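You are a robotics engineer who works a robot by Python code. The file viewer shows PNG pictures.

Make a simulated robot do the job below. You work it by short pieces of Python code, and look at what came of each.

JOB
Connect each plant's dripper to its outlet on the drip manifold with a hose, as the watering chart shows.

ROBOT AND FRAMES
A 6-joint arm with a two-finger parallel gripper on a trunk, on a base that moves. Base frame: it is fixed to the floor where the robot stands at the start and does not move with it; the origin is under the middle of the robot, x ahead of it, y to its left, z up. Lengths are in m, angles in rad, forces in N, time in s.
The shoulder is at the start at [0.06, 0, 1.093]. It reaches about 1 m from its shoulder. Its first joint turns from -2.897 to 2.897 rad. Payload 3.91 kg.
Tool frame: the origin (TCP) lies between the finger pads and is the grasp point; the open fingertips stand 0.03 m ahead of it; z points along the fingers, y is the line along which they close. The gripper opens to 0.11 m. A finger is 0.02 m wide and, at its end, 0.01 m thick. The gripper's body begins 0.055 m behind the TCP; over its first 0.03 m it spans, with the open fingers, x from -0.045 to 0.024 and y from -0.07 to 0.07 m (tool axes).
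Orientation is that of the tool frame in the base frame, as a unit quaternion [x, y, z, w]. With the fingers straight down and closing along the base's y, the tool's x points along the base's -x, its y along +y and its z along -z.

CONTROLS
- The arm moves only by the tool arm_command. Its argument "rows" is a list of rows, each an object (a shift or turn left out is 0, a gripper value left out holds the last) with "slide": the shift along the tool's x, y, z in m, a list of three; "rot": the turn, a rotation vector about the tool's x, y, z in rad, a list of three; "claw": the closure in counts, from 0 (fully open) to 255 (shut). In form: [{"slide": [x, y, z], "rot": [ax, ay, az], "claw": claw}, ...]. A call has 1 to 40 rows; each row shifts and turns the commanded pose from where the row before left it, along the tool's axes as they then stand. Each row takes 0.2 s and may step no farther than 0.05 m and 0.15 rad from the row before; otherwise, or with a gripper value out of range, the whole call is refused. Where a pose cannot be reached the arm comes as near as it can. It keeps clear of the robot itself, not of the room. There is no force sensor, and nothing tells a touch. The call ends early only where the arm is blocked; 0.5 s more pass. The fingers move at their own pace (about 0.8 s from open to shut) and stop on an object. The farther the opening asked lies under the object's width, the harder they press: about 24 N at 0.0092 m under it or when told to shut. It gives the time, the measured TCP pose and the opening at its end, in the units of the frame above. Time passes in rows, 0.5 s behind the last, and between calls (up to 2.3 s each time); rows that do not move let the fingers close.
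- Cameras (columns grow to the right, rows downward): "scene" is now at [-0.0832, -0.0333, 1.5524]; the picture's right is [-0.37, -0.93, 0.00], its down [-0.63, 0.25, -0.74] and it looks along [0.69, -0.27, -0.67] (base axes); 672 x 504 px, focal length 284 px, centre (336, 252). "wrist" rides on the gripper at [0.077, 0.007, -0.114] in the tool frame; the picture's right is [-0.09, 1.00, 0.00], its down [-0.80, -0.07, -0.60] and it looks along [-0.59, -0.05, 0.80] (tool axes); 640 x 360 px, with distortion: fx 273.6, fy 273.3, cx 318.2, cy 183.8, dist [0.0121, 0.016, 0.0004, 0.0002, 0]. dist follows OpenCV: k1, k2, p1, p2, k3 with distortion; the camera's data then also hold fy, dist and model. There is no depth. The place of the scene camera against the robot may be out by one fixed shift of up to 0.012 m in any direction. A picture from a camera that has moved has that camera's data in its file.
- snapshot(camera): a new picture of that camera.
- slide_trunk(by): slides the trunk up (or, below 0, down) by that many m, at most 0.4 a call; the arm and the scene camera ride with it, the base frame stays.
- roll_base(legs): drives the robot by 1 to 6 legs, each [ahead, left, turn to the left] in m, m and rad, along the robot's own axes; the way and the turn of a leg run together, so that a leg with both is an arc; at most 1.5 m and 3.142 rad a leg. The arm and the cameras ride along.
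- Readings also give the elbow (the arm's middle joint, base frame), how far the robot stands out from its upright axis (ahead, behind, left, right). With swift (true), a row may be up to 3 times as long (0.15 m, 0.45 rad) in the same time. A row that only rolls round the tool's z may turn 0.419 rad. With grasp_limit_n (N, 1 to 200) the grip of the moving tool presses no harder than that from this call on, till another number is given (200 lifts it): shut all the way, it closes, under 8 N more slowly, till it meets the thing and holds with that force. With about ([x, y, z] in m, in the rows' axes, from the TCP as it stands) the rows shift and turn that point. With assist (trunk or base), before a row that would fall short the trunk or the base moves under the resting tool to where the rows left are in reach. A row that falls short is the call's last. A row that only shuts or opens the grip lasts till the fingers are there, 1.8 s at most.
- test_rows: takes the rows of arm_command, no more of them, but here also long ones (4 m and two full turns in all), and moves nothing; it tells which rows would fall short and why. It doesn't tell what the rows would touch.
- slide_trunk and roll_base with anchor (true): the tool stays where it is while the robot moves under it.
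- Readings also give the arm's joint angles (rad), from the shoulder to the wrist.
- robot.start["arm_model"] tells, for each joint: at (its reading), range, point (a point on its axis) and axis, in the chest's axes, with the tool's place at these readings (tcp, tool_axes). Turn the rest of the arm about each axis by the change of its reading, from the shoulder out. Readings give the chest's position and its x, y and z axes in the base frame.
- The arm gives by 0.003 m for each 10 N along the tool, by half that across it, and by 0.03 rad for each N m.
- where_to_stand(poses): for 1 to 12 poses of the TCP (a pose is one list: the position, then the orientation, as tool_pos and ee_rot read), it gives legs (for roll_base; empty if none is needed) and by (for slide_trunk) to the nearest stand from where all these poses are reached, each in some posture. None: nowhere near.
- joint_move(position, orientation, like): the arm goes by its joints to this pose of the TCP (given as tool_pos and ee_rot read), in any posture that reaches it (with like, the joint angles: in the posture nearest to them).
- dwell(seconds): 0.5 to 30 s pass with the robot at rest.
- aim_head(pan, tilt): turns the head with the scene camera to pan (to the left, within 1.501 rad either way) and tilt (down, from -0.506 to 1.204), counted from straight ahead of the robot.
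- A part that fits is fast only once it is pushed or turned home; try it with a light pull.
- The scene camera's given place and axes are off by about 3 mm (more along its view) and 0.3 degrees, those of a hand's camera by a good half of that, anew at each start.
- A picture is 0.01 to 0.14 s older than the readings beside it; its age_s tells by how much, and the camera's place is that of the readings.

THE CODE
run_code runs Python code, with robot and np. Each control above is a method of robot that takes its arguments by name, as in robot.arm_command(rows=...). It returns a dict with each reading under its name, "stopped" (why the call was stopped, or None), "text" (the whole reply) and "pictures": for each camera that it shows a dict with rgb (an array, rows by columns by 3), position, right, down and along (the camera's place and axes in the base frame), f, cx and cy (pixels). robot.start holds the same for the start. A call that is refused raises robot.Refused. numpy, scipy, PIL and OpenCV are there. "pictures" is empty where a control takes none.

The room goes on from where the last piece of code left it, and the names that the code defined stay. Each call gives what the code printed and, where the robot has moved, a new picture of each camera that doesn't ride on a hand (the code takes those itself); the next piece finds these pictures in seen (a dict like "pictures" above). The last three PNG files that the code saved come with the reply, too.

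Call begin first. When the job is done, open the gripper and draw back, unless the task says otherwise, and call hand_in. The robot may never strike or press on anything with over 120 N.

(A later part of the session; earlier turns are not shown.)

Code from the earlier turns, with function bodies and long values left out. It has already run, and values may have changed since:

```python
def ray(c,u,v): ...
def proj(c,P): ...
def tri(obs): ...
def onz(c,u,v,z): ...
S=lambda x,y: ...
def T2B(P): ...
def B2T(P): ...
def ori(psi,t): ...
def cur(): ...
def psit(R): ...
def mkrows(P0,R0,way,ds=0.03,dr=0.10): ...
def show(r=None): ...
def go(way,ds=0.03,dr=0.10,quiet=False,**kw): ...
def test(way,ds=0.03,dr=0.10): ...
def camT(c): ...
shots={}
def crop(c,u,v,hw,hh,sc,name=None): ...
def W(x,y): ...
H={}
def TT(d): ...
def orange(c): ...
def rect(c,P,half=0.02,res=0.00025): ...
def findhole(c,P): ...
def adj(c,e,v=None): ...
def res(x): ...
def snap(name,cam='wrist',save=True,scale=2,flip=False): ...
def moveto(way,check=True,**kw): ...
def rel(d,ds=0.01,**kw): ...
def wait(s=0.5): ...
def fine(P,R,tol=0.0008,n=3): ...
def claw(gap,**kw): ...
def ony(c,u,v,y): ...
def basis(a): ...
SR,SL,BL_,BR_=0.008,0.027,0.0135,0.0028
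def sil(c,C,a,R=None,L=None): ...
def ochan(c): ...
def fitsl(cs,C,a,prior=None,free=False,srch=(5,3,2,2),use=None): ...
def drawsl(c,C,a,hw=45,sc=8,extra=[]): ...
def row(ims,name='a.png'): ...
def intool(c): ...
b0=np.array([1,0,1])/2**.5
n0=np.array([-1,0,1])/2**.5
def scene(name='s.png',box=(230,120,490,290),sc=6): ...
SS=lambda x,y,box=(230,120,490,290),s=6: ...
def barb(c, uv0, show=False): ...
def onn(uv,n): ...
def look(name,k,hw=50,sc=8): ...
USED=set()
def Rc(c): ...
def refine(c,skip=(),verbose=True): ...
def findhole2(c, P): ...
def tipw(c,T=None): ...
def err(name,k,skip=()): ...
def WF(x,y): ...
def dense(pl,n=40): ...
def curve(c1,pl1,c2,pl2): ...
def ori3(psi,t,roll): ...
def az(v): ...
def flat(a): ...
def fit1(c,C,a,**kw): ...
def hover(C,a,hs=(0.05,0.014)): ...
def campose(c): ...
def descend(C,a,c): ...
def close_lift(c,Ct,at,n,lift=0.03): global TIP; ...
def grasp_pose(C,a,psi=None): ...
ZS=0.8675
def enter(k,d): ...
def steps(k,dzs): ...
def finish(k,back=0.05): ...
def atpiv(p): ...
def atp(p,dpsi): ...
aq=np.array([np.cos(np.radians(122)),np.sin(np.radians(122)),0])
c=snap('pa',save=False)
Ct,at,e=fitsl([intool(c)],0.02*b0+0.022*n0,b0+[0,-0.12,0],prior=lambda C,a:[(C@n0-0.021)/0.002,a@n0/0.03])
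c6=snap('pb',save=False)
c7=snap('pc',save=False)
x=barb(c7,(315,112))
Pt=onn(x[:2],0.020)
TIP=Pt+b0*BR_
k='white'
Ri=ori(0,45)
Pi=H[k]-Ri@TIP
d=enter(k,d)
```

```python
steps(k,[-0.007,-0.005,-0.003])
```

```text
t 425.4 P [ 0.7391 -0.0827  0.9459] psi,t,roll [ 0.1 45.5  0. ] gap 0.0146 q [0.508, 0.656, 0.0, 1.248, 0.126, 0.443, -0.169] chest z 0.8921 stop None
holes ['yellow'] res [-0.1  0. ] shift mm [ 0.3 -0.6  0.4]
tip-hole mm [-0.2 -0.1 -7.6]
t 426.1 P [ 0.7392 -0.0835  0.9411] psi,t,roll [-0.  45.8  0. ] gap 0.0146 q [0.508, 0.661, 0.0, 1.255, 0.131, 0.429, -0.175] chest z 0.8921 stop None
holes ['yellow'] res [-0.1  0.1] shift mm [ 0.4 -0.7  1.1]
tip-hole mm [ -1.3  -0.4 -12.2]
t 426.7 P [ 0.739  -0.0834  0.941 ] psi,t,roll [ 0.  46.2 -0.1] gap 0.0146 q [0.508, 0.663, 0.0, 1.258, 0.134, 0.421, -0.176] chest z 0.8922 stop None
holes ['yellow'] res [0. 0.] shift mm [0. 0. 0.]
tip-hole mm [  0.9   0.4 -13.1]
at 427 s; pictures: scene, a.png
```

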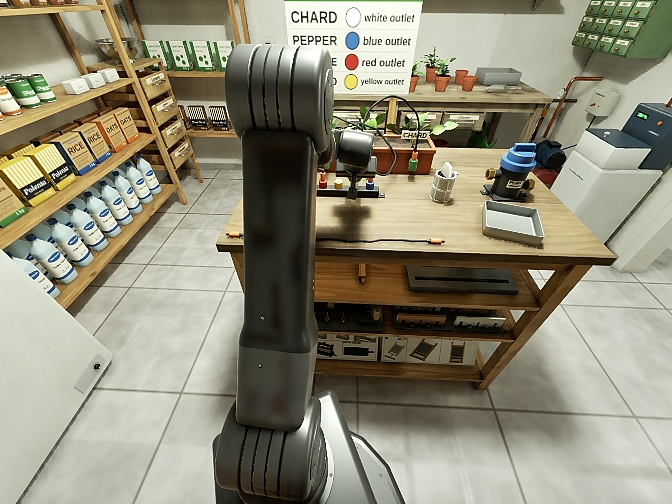

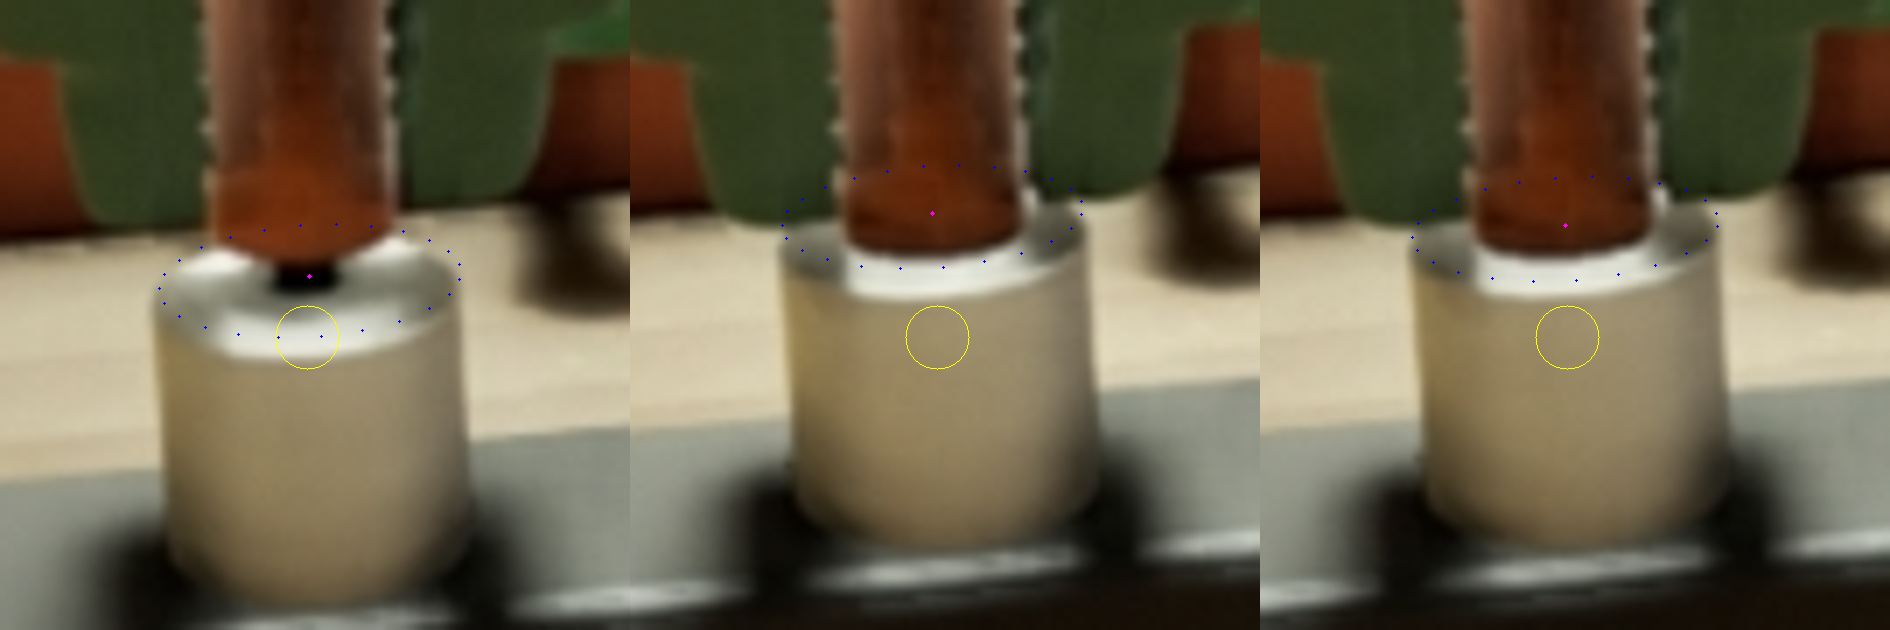

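```python
def finish(k,back=0.05,gap=0.026):
    ims=[]
    rel([0,0,0.0115],ds=0.003);ims.append(look('i5',k,45,7));err('i5',k,[k])
    rel([0,0,-0.0115],ds=0.003);look('i5',k,45,7);err('i5',k,[k])
    rel([0,0,0.0075],ds=0.004)
    claw(gap);ims.append(look('i6',k,45,7))
    P,R=cur();h=flat(R[:,2]);rel(-h*back+[0,0,back*0.4],ds=0.006);ims.append(look('i7',k,45,7))
    row(ims);USED.add(k)
finish(k)
moveto([((0.60,-0.06,1.0),ori(0,40))],ds=0.015);snap('w',flip=True)
moveto([((0.53,0.10,1.06),ori(-50,0)),((0.528,0.19,0.99),ori(-90,-40))]);claw(0.03);snap('m3',save=False);scene(box=(230,80,490,250));
```

```text
t 427.7 P [ 0.7397 -0.0834  0.9414] psi,t,roll [-0.1 44.9 -0. ] gap 0.0146 q [0.508, 0.661, 0.0, 1.248, 0.126, 0.452, -0.168] chest z 0.8916 stop None
holes ['yellow', 'tomato'] res [-0.   0.2  0.1 -0.2] shift mm [-0.3  0.6  0.5]
tip-hole mm [ -0.2   0.  -12.7]
t 428.8 P [ 0.739  -0.0834  0.941 ] psi,t,roll [-0.1 46.   0.1] gap 0.0146 q [0.51, 0.663, 0.0, 1.257, 0.141, 0.424, -0.183] chest z 0.8924 stop None
holes ['yellow'] res [ 0. -0.] shift mm [-0.1  0.3 -0.1]
tip-hole mm [ -0.6  -0.1 -12.4]
t 429.4 P [ 0.7393 -0.0835  0.9412] psi,t,roll [-0.  45.4  0. ] gap 0.0146 q [0.51, 0.661, 0.0, 1.251, 0.134, 0.44, -0.175] chest z 0.8915 stop None
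t 430.3 P [ 0.7384 -0.0833  0.9394] psi,t,roll [ 0.1 44.7  0.1] gap 0.0255 q [0.51, 0.663, 0.0, 1.246, 0.129, 0.454, -0.171] chest z 0.8917 stop None
t 432.6 P [ 0.6881 -0.0832  0.9599] psi,t,roll [ 0.1 44.7  0.1] gap 0.0255 q [0.517, 0.539, 0.0, 1.382, 0.145, 0.445, -0.19] chest z 0.8917 stop None
t 435.1 P [ 0.6009 -0.0607  1.0009] psi,t,roll [-0.1 40.3 -0. ] gap 0.0255 q [0.478, 0.323, 0.0, 1.552, 0.054, 0.564, -0.084] chest z 0.8911 stop None
t 440.0 P [0.5266 0.1907 0.9878] psi,t,roll [-89.6 -39.9  -0.4] gap 0.0255 q [0.251, 0.433, 0.0, 1.325, 0.71, 1.319, 1.585] chest z 0.8911 stop None
t 440.8 P [0.5266 0.1907 0.9882] psi,t,roll [-89.7 -39.7  -0.4] gap 0.0304 q [0.251, 0.433, 0.0, 1.325, 0.71, 1.321, 1.587] chest z 0.8911 stop None
at 441 s; pictures: scene, a.png, w.png, s.png
```

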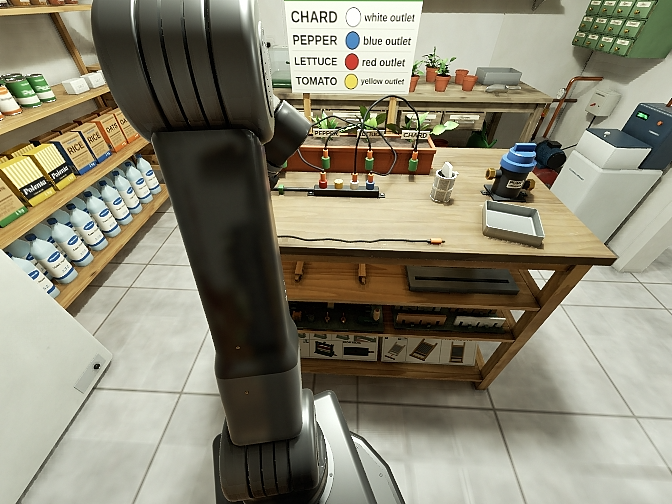

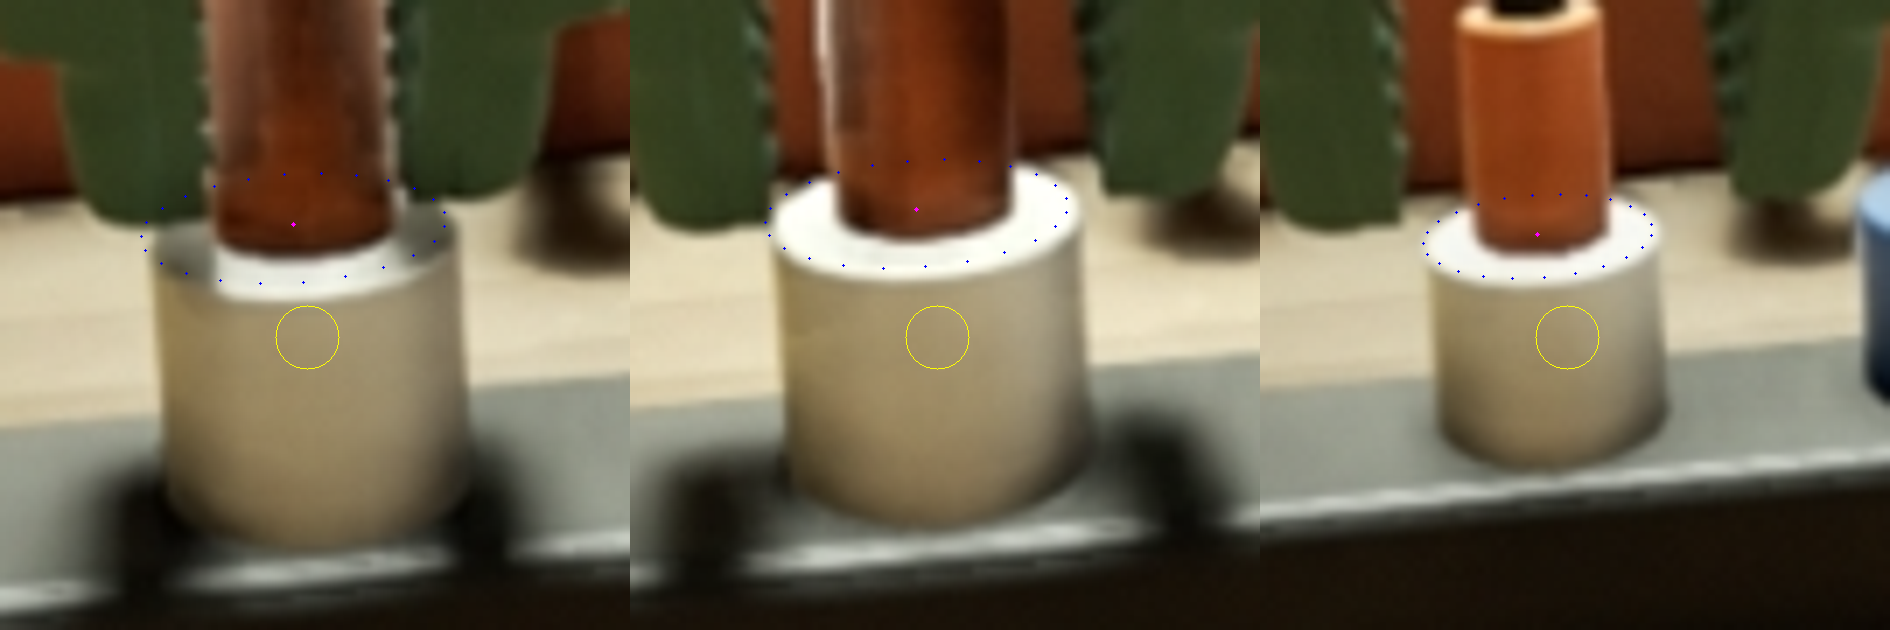

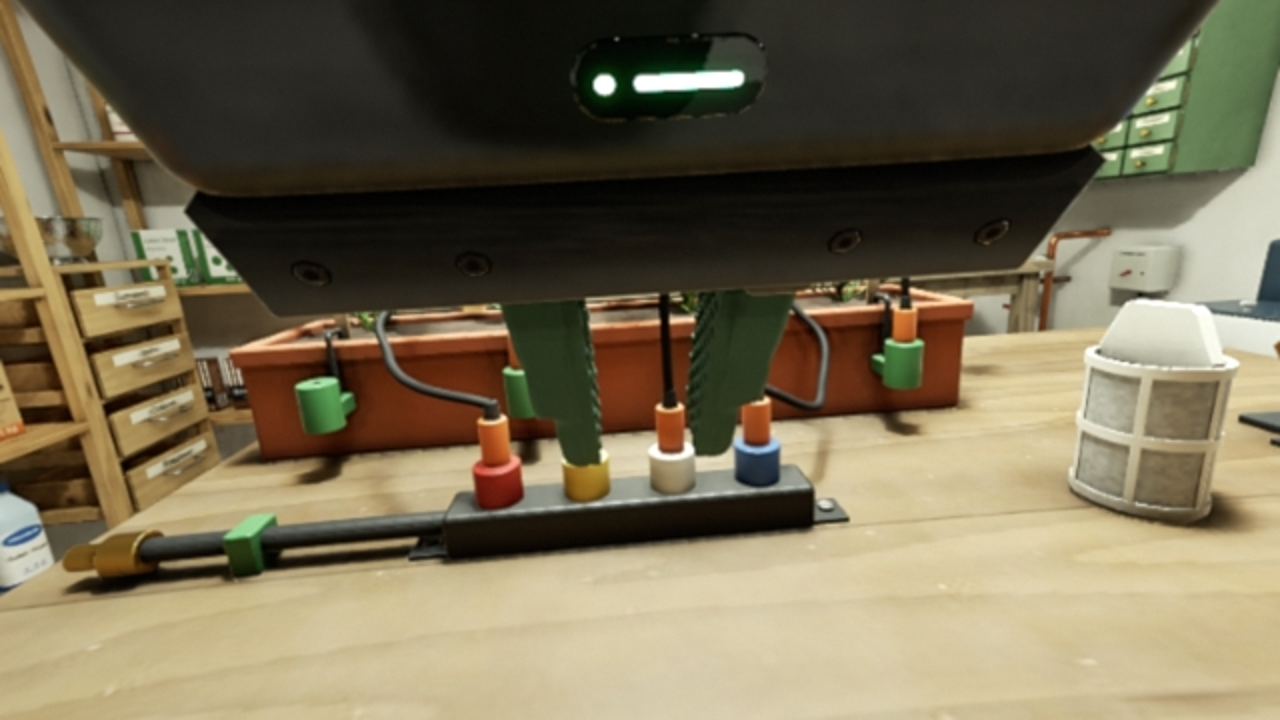

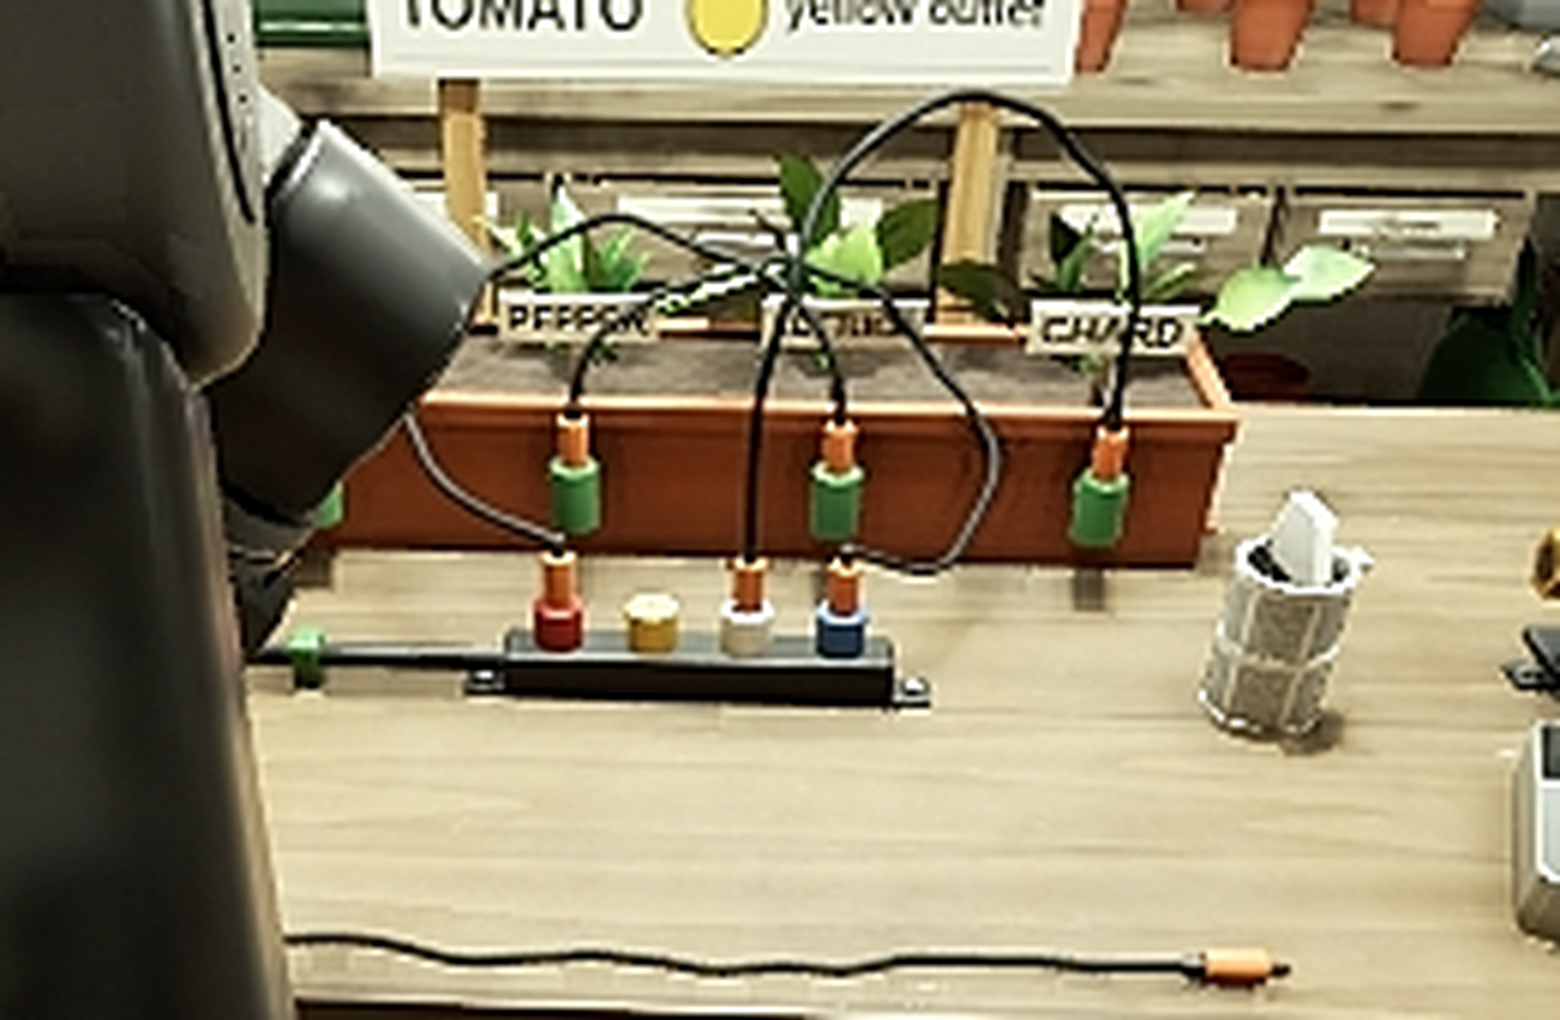

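```python
C,a,e=fit1(shots['m3'],np.array([0.5256,0.2384,ZS]),np.array([0,1.,0]),srch=(7,4,2,2));print(C,az(a),e)
C,a=hover(C,a);snap('w');
```

```text
[0.5262 0.2375 0.8672] 90.25742194347457 0.48190847391737635
t 442.1 P [0.5278 0.2195 0.9384] psi,t,roll [-89.9 -44.8   0.3] gap 0.0304 q [0.234, 0.503, 0.0, 1.396, 0.836, 1.203, 1.461] chest z 0.8912 stop None
sleeve [0.5278 0.2369 0.8672] az 90.2 tilt 0.07 0.43
t 443.1 P [0.5275 0.2177 0.9023] psi,t,roll [-89.9 -45.    0.3] gap 0.0304 q [0.241, 0.553, 0.0, 1.436, 0.864, 1.148, 1.382] chest z 0.8912 stop None
sleeve [0.5271 0.2361 0.8672] az 90.5 tilt 0.07 0.59
at 443 s; pictures: scene, a.png, w.png
```

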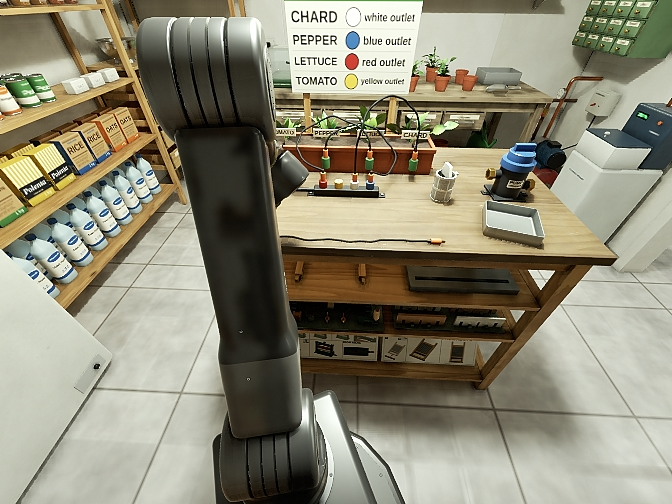

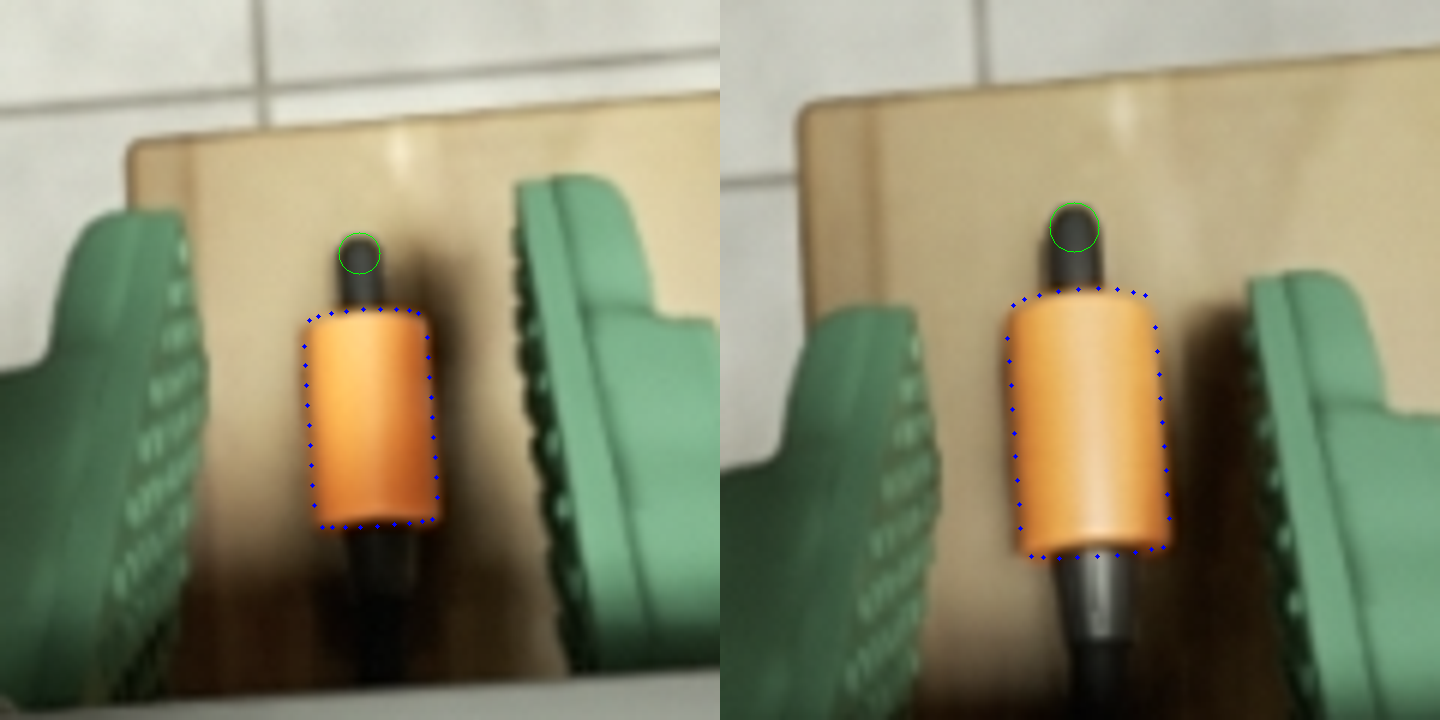

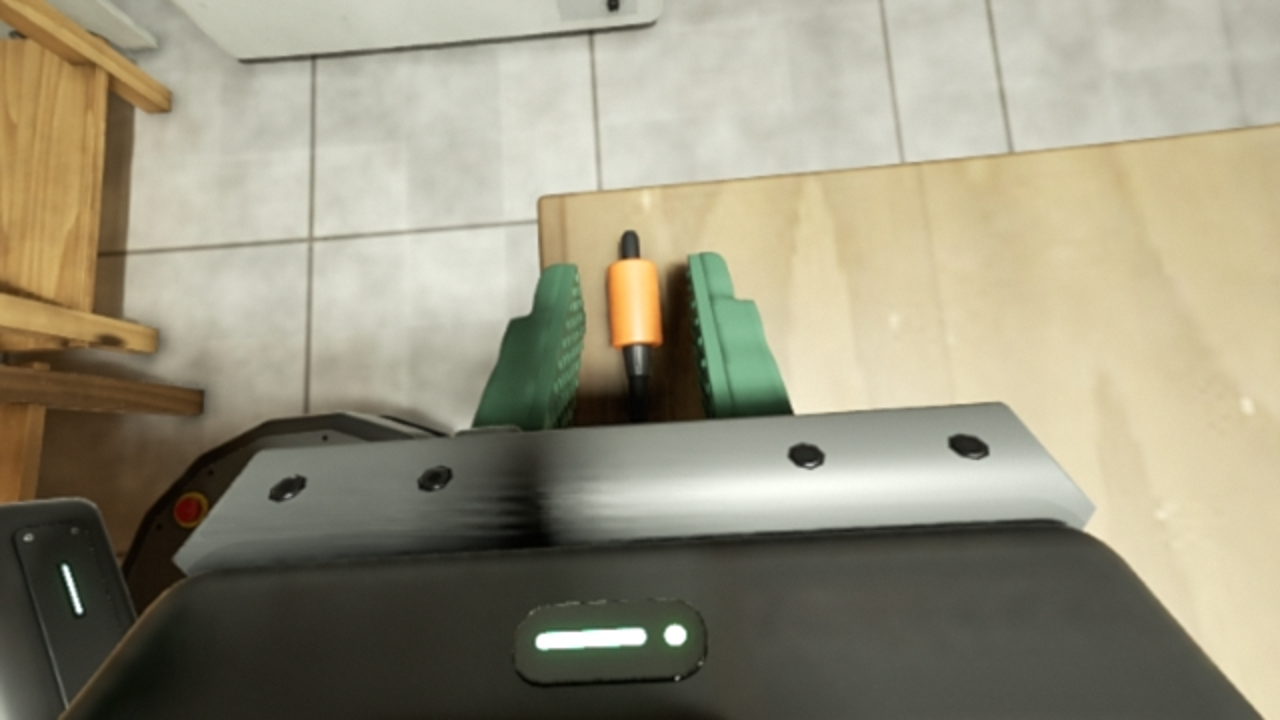

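```python
c,Ct,at,nh=descend(C,a,shots['p'])
close_lift(c,Ct,at,0.020)
k='tomato';Ri=ori(-22,45);Pi=H[k]-Ri@TIP;print(Pi)
moveto([((0.62,0.235,0.95),ori(-100,-45)),((0.70,0.225,1.01),ori(-95,-5)),((0.75,0.21,1.03),ori(-55,35)),((0.795,0.20,1.02),Ri)],ds=0.015,dr=0.08)
snap('w',flip=True);scene(box=(230,80,490,250));
```

```text
t 444.0 P [0.5294 0.218  0.8878] psi,t,roll [-89.7 -45.2  -0.1] gap 0.0303 q [0.243, 0.579, 0.0, 1.44, 0.88, 1.134, 1.356] chest z 0.8913 stop None
b,n,y 0.019995423636052424 0.025331169177137423 -0.001413182495682365 tilt -0.031752727838604444 -0.0020155355451854633 n by height 0.02125125460949251
t 445.2 P [0.5293 0.2175 0.8878] psi,t,roll [-89.9 -45.4   0.1] gap 0.0144 q [0.244, 0.579, 0.0, 1.442, 0.883, 1.136, 1.353] chest z 0.8911 stop None
t 446.5 P [0.5284 0.218  0.9176] psi,t,roll [-89.8 -45.3  -0.1] gap 0.0144 q [0.239, 0.536, 0.0, 1.415, 0.857, 1.178, 1.417] chest z 0.8911 stop None
barb px [311.1464 113.4485   5.1738  -0.0293] b 0.039995868118249074 y -0.0013733659274163621
barb px [315.1817 112.4325   5.2543  -0.0399] b 0.04042822336527369 y 0.001101966930864529
barb px [315.2917 111.5242   4.733    0.025 ] b 0.04099854304596849 y 0.001202990574450058
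[0.8554 0.1764 0.9782]
t 455.0 P [0.7947 0.2013 1.0191] psi,t,roll [-22.   45.1  -0. ] gap 0.0143 q [-0.012, 0.841, 0.0, 0.846, -0.681, 0.977, 1.077] chest z 0.8924 stop None
at 456 s; pictures: scene, a.png, w.png, s.png
```

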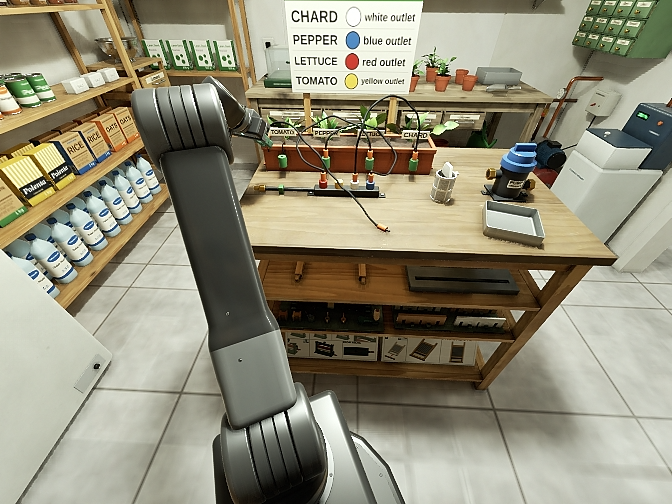

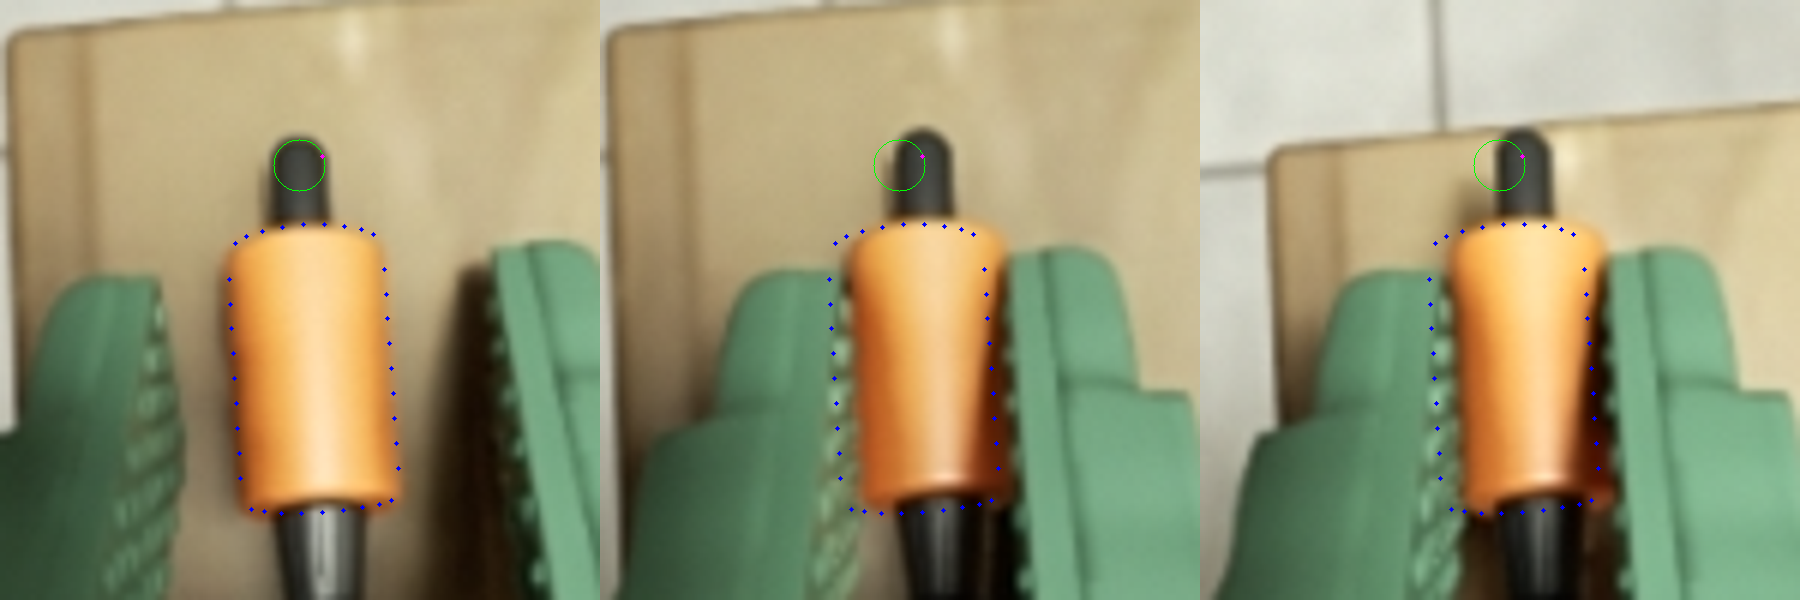

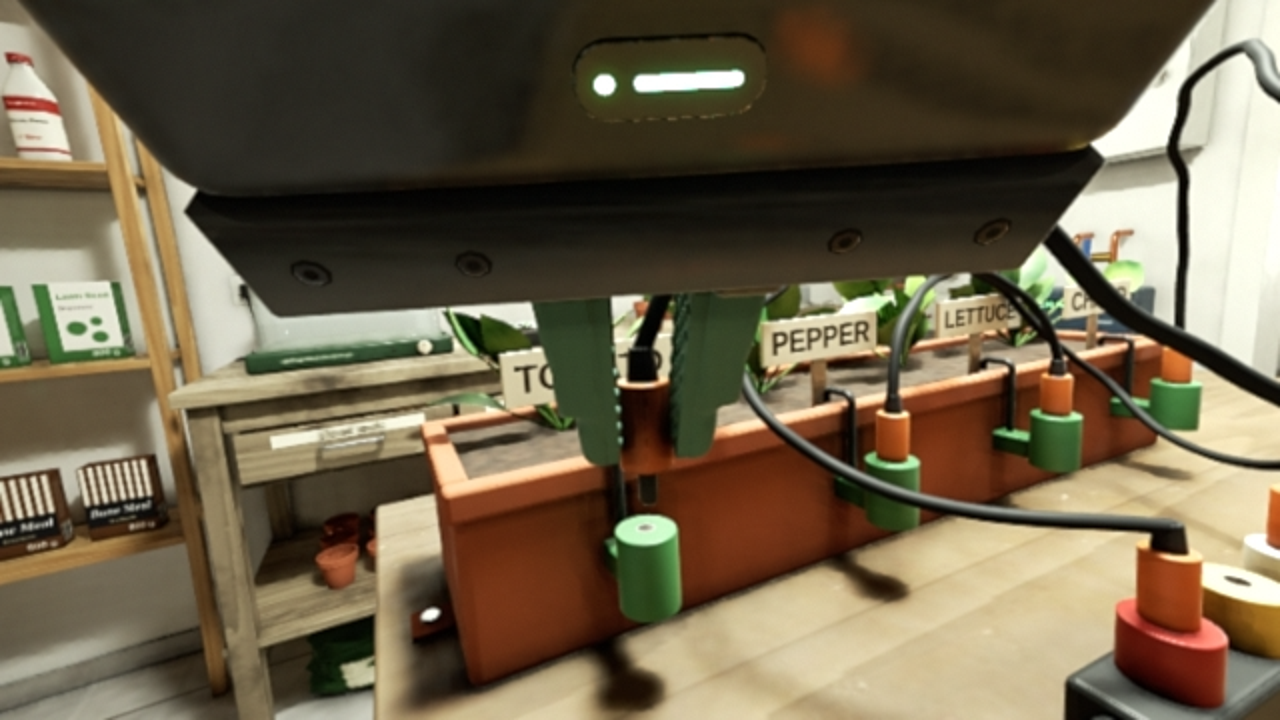

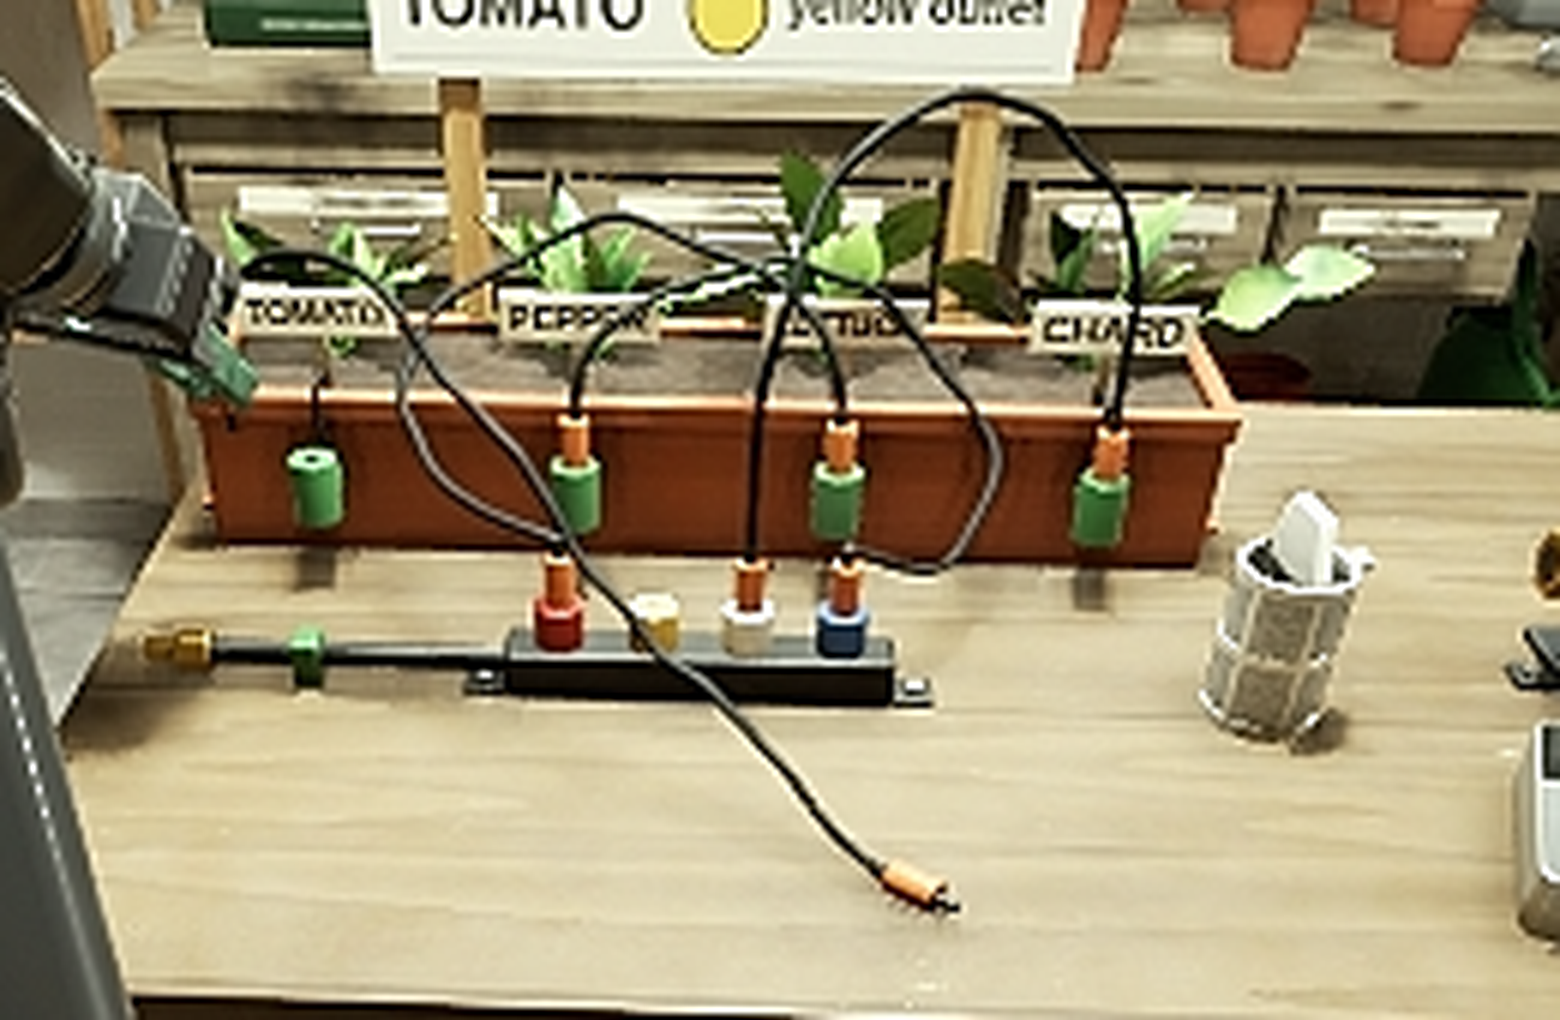

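```python
moveto([(Pi+[-0.005,0.002,0.03],Ri),(Pi+[0,0,0.009],Ri)],ds=0.008)
look('i1',k);d=err('i1',k)
if np.linalg.norm(d[:2])<0.004: d=enter(k,d)
scene(box=(230,80,490,250));
```

```text
t 461.9 P [0.8546 0.1763 0.9877] psi,t,roll [-22.   45.1  -0. ] gap 0.0143 q [0.056, 0.993, 0.0, 0.639, -0.628, 0.979, 0.974] chest z 0.8924 stop None
holes ['tomato'] res [ 0.  -0.1] shift mm [-0.1  0.2 -0.5]
tip-hole mm [-2.6 -1.   9.2]
t 463.5 P [0.8568 0.175  0.9799] psi,t,roll [-22.   45.1  -0. ] gap 0.0143 q [0.056, 1.004, 0.0, 0.642, -0.632, 0.969, 0.981] chest z 0.8924 stop None
holes [] res [] shift mm [0. 0. 0.]
tip-hole mm [ 1.7 -1.6  2.5]
t 465.4 P [0.8565 0.177  0.9759] psi,t,roll [-22.2  45.4  -0.2] gap 0.0144 q [0.052, 1.005, 0.0, 0.66, -0.648, 0.956, 1.0] chest z 0.8925 stop None
holes [] res [] shift mm [0. 0. 0.]
tip-hole mm [-1.1 -1.  -1.7]
at 466 s; pictures: scene, a.png, s.png
```

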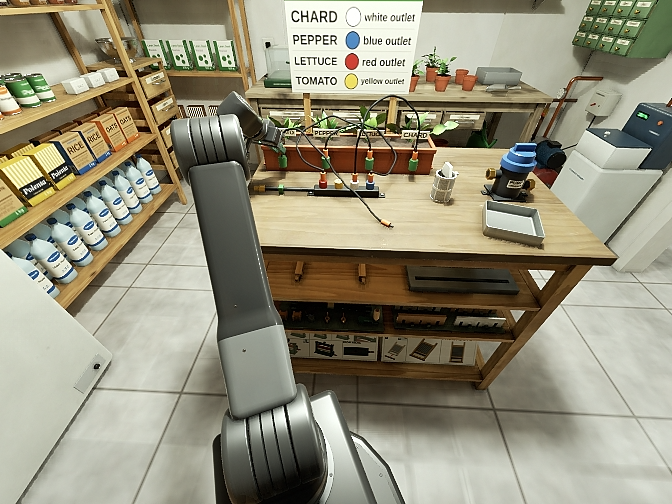

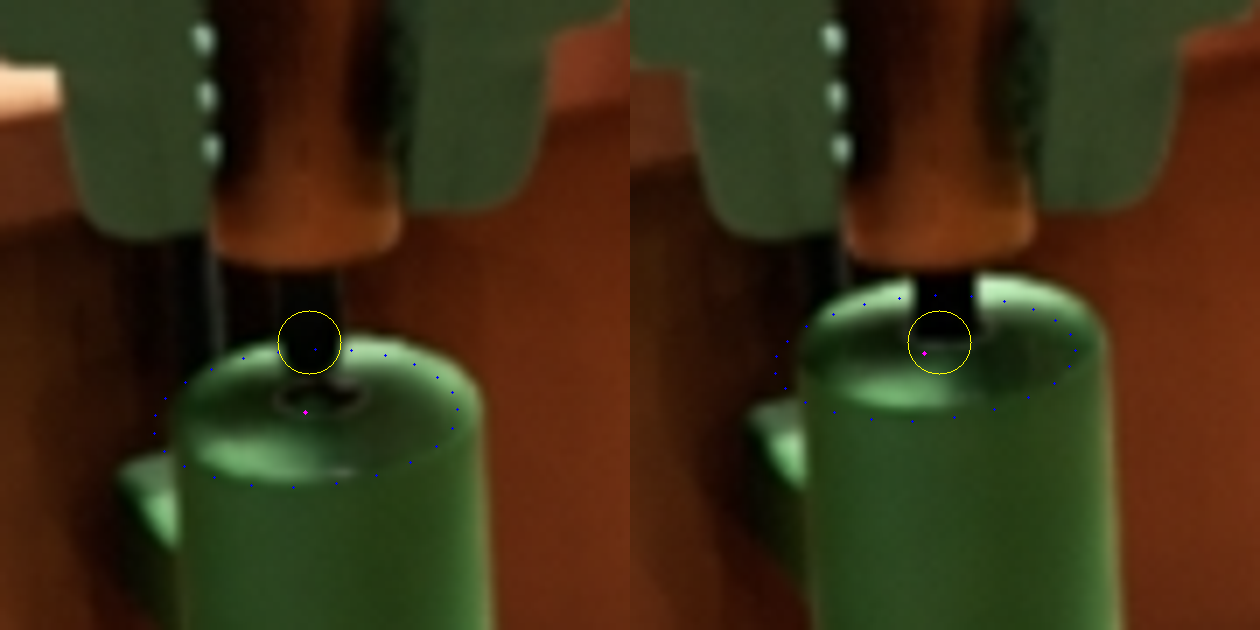

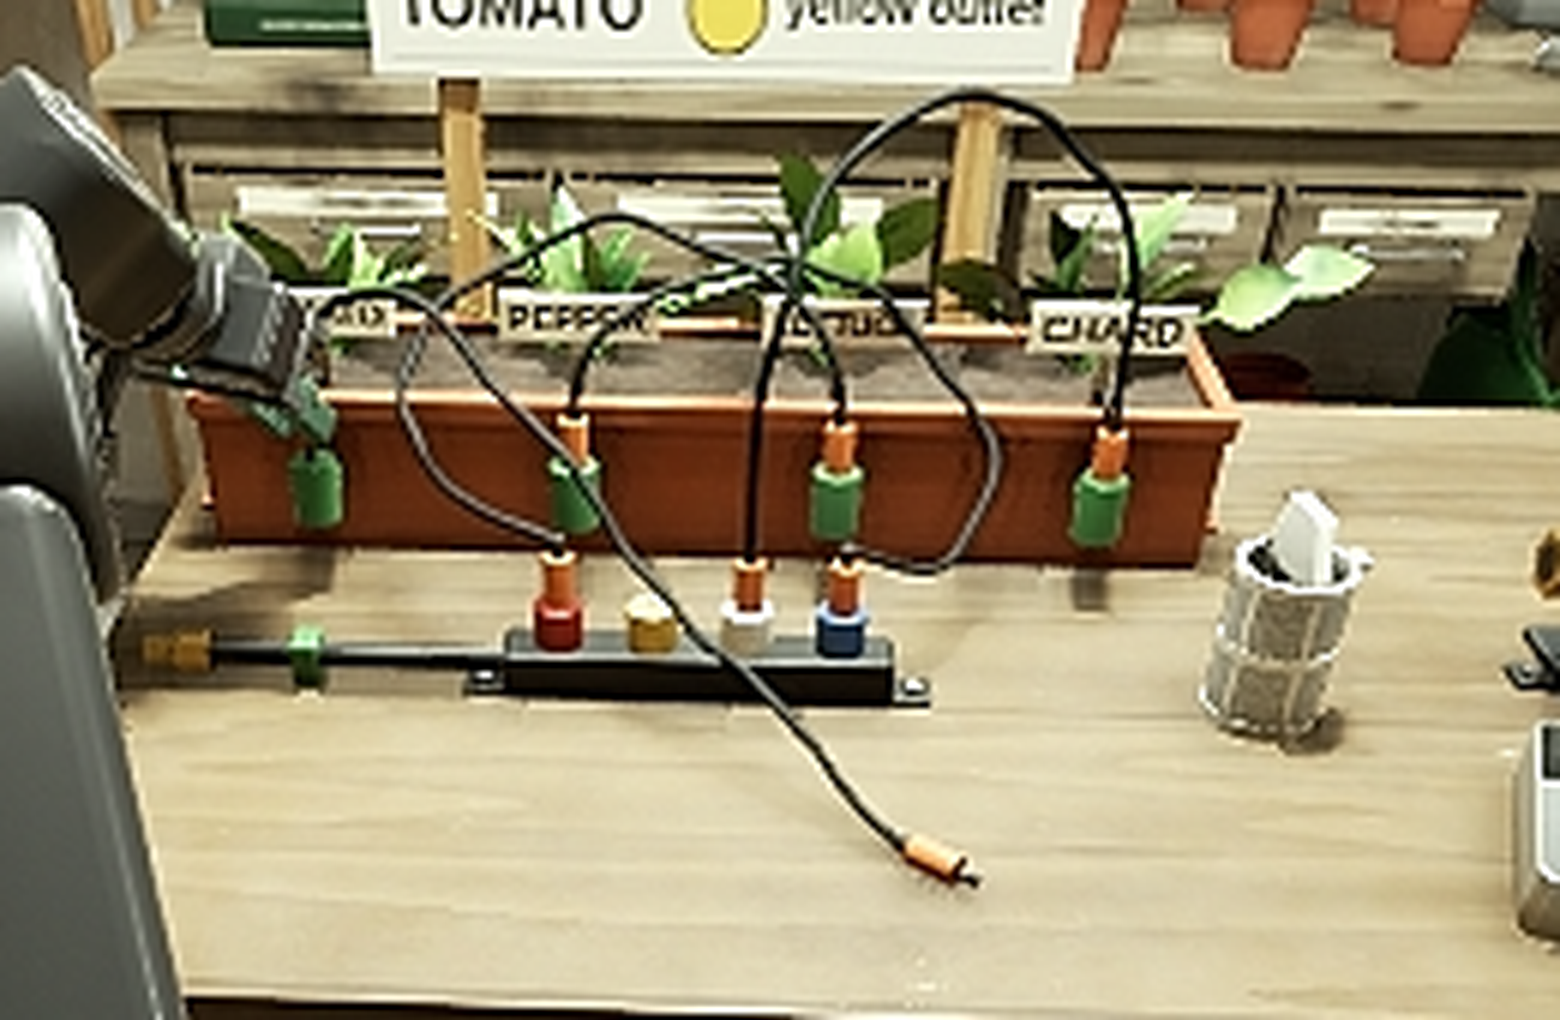

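```python
steps(k,[-0.004,-0.004,-0.004])
```

```text
t 469.8 P [0.8552 0.1766 0.9737] psi,t,roll [-22.2  45.4  -0.2] gap 0.0143 q [0.054, 1.007, 0.0, 0.665, -0.651, 0.951, 1.005] chest z 0.8925 stop None
holes [] res [] shift mm [0. 0. 0.]
tip-hole mm [-0.4 -1.2 -4.6]
t 471.2 P [0.8545 0.1768 0.9706] psi,t,roll [-22.   45.8   0. ] gap 0.0143 q [0.054, 1.004, 0.0, 0.681, -0.661, 0.934, 1.018] chest z 0.8917 stop None
holes [] res [] shift mm [0. 0. 0.]
tip-hole mm [-1.5 -0.7 -7.4]
t 472.7 P [0.8553 0.1761 0.9679] psi,t,roll [-22.1  45.5  -0.2] gap 0.0143 q [0.054, 1.009, 0.0, 0.679, -0.66, 0.935, 1.018] chest z 0.8916 stop None
holes [] res [] shift mm [0. 0. 0.]
tip-hole mm [  0.1  -0.9 -10.1]
at 473 s; pictures: scene, a.png
```

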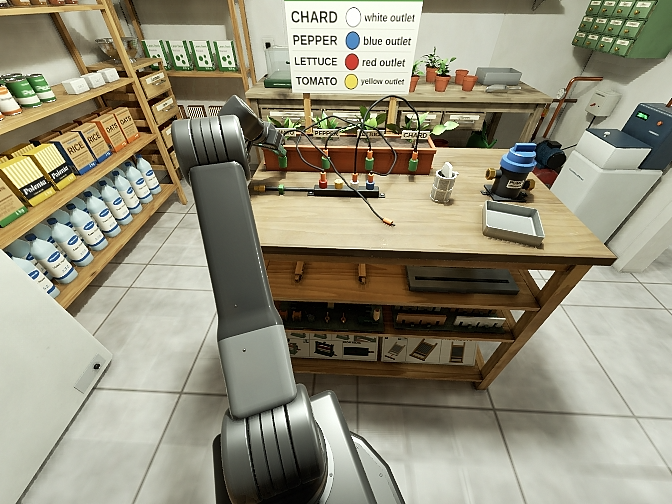

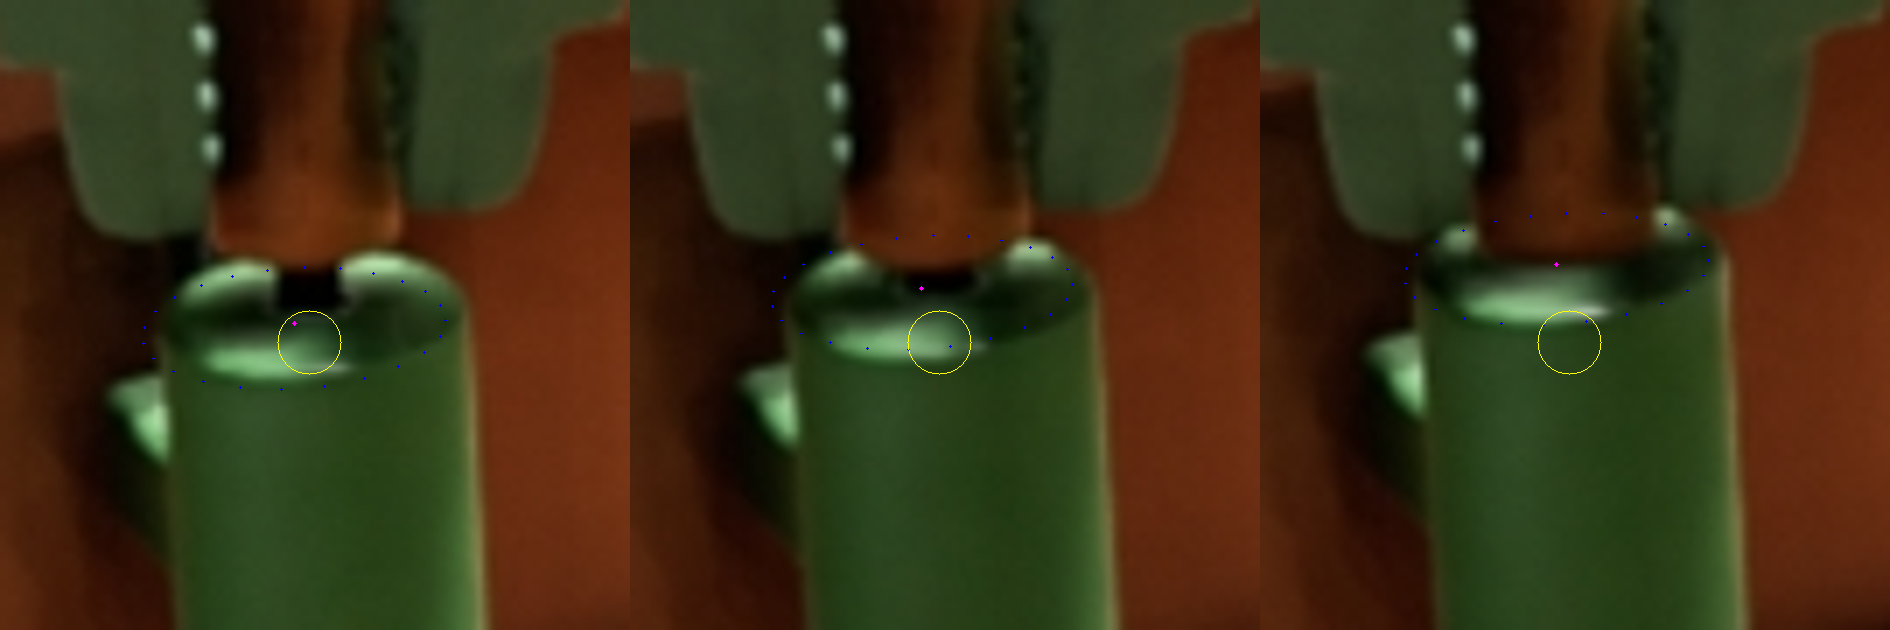

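```python
steps(k,[-0.003,-0.002])
```

```text
t 476.3 P [0.8546 0.1762 0.9675] psi,t,roll [-22.1  45.7  -0. ] gap 0.0143 q [0.054, 1.009, 0.0, 0.682, -0.663, 0.93, 1.023] chest z 0.8917 stop None
holes [] res [] shift mm [0. 0. 0.]
tip-hole mm [ -0.2  -0.2 -12.3]
t 477.3 P [0.8543 0.1762 0.9674] psi,t,roll [-22.1  45.8  -0.1] gap 0.0143 q [0.054, 1.009, 0.0, 0.689, -0.67, 0.923, 1.03] chest z 0.8918 stop None
holes [] res [] shift mm [0. 0. 0.]
tip-hole mm [ -0.9  -0.4 -11.6]
at 478 s; pictures: scene, a.png
```

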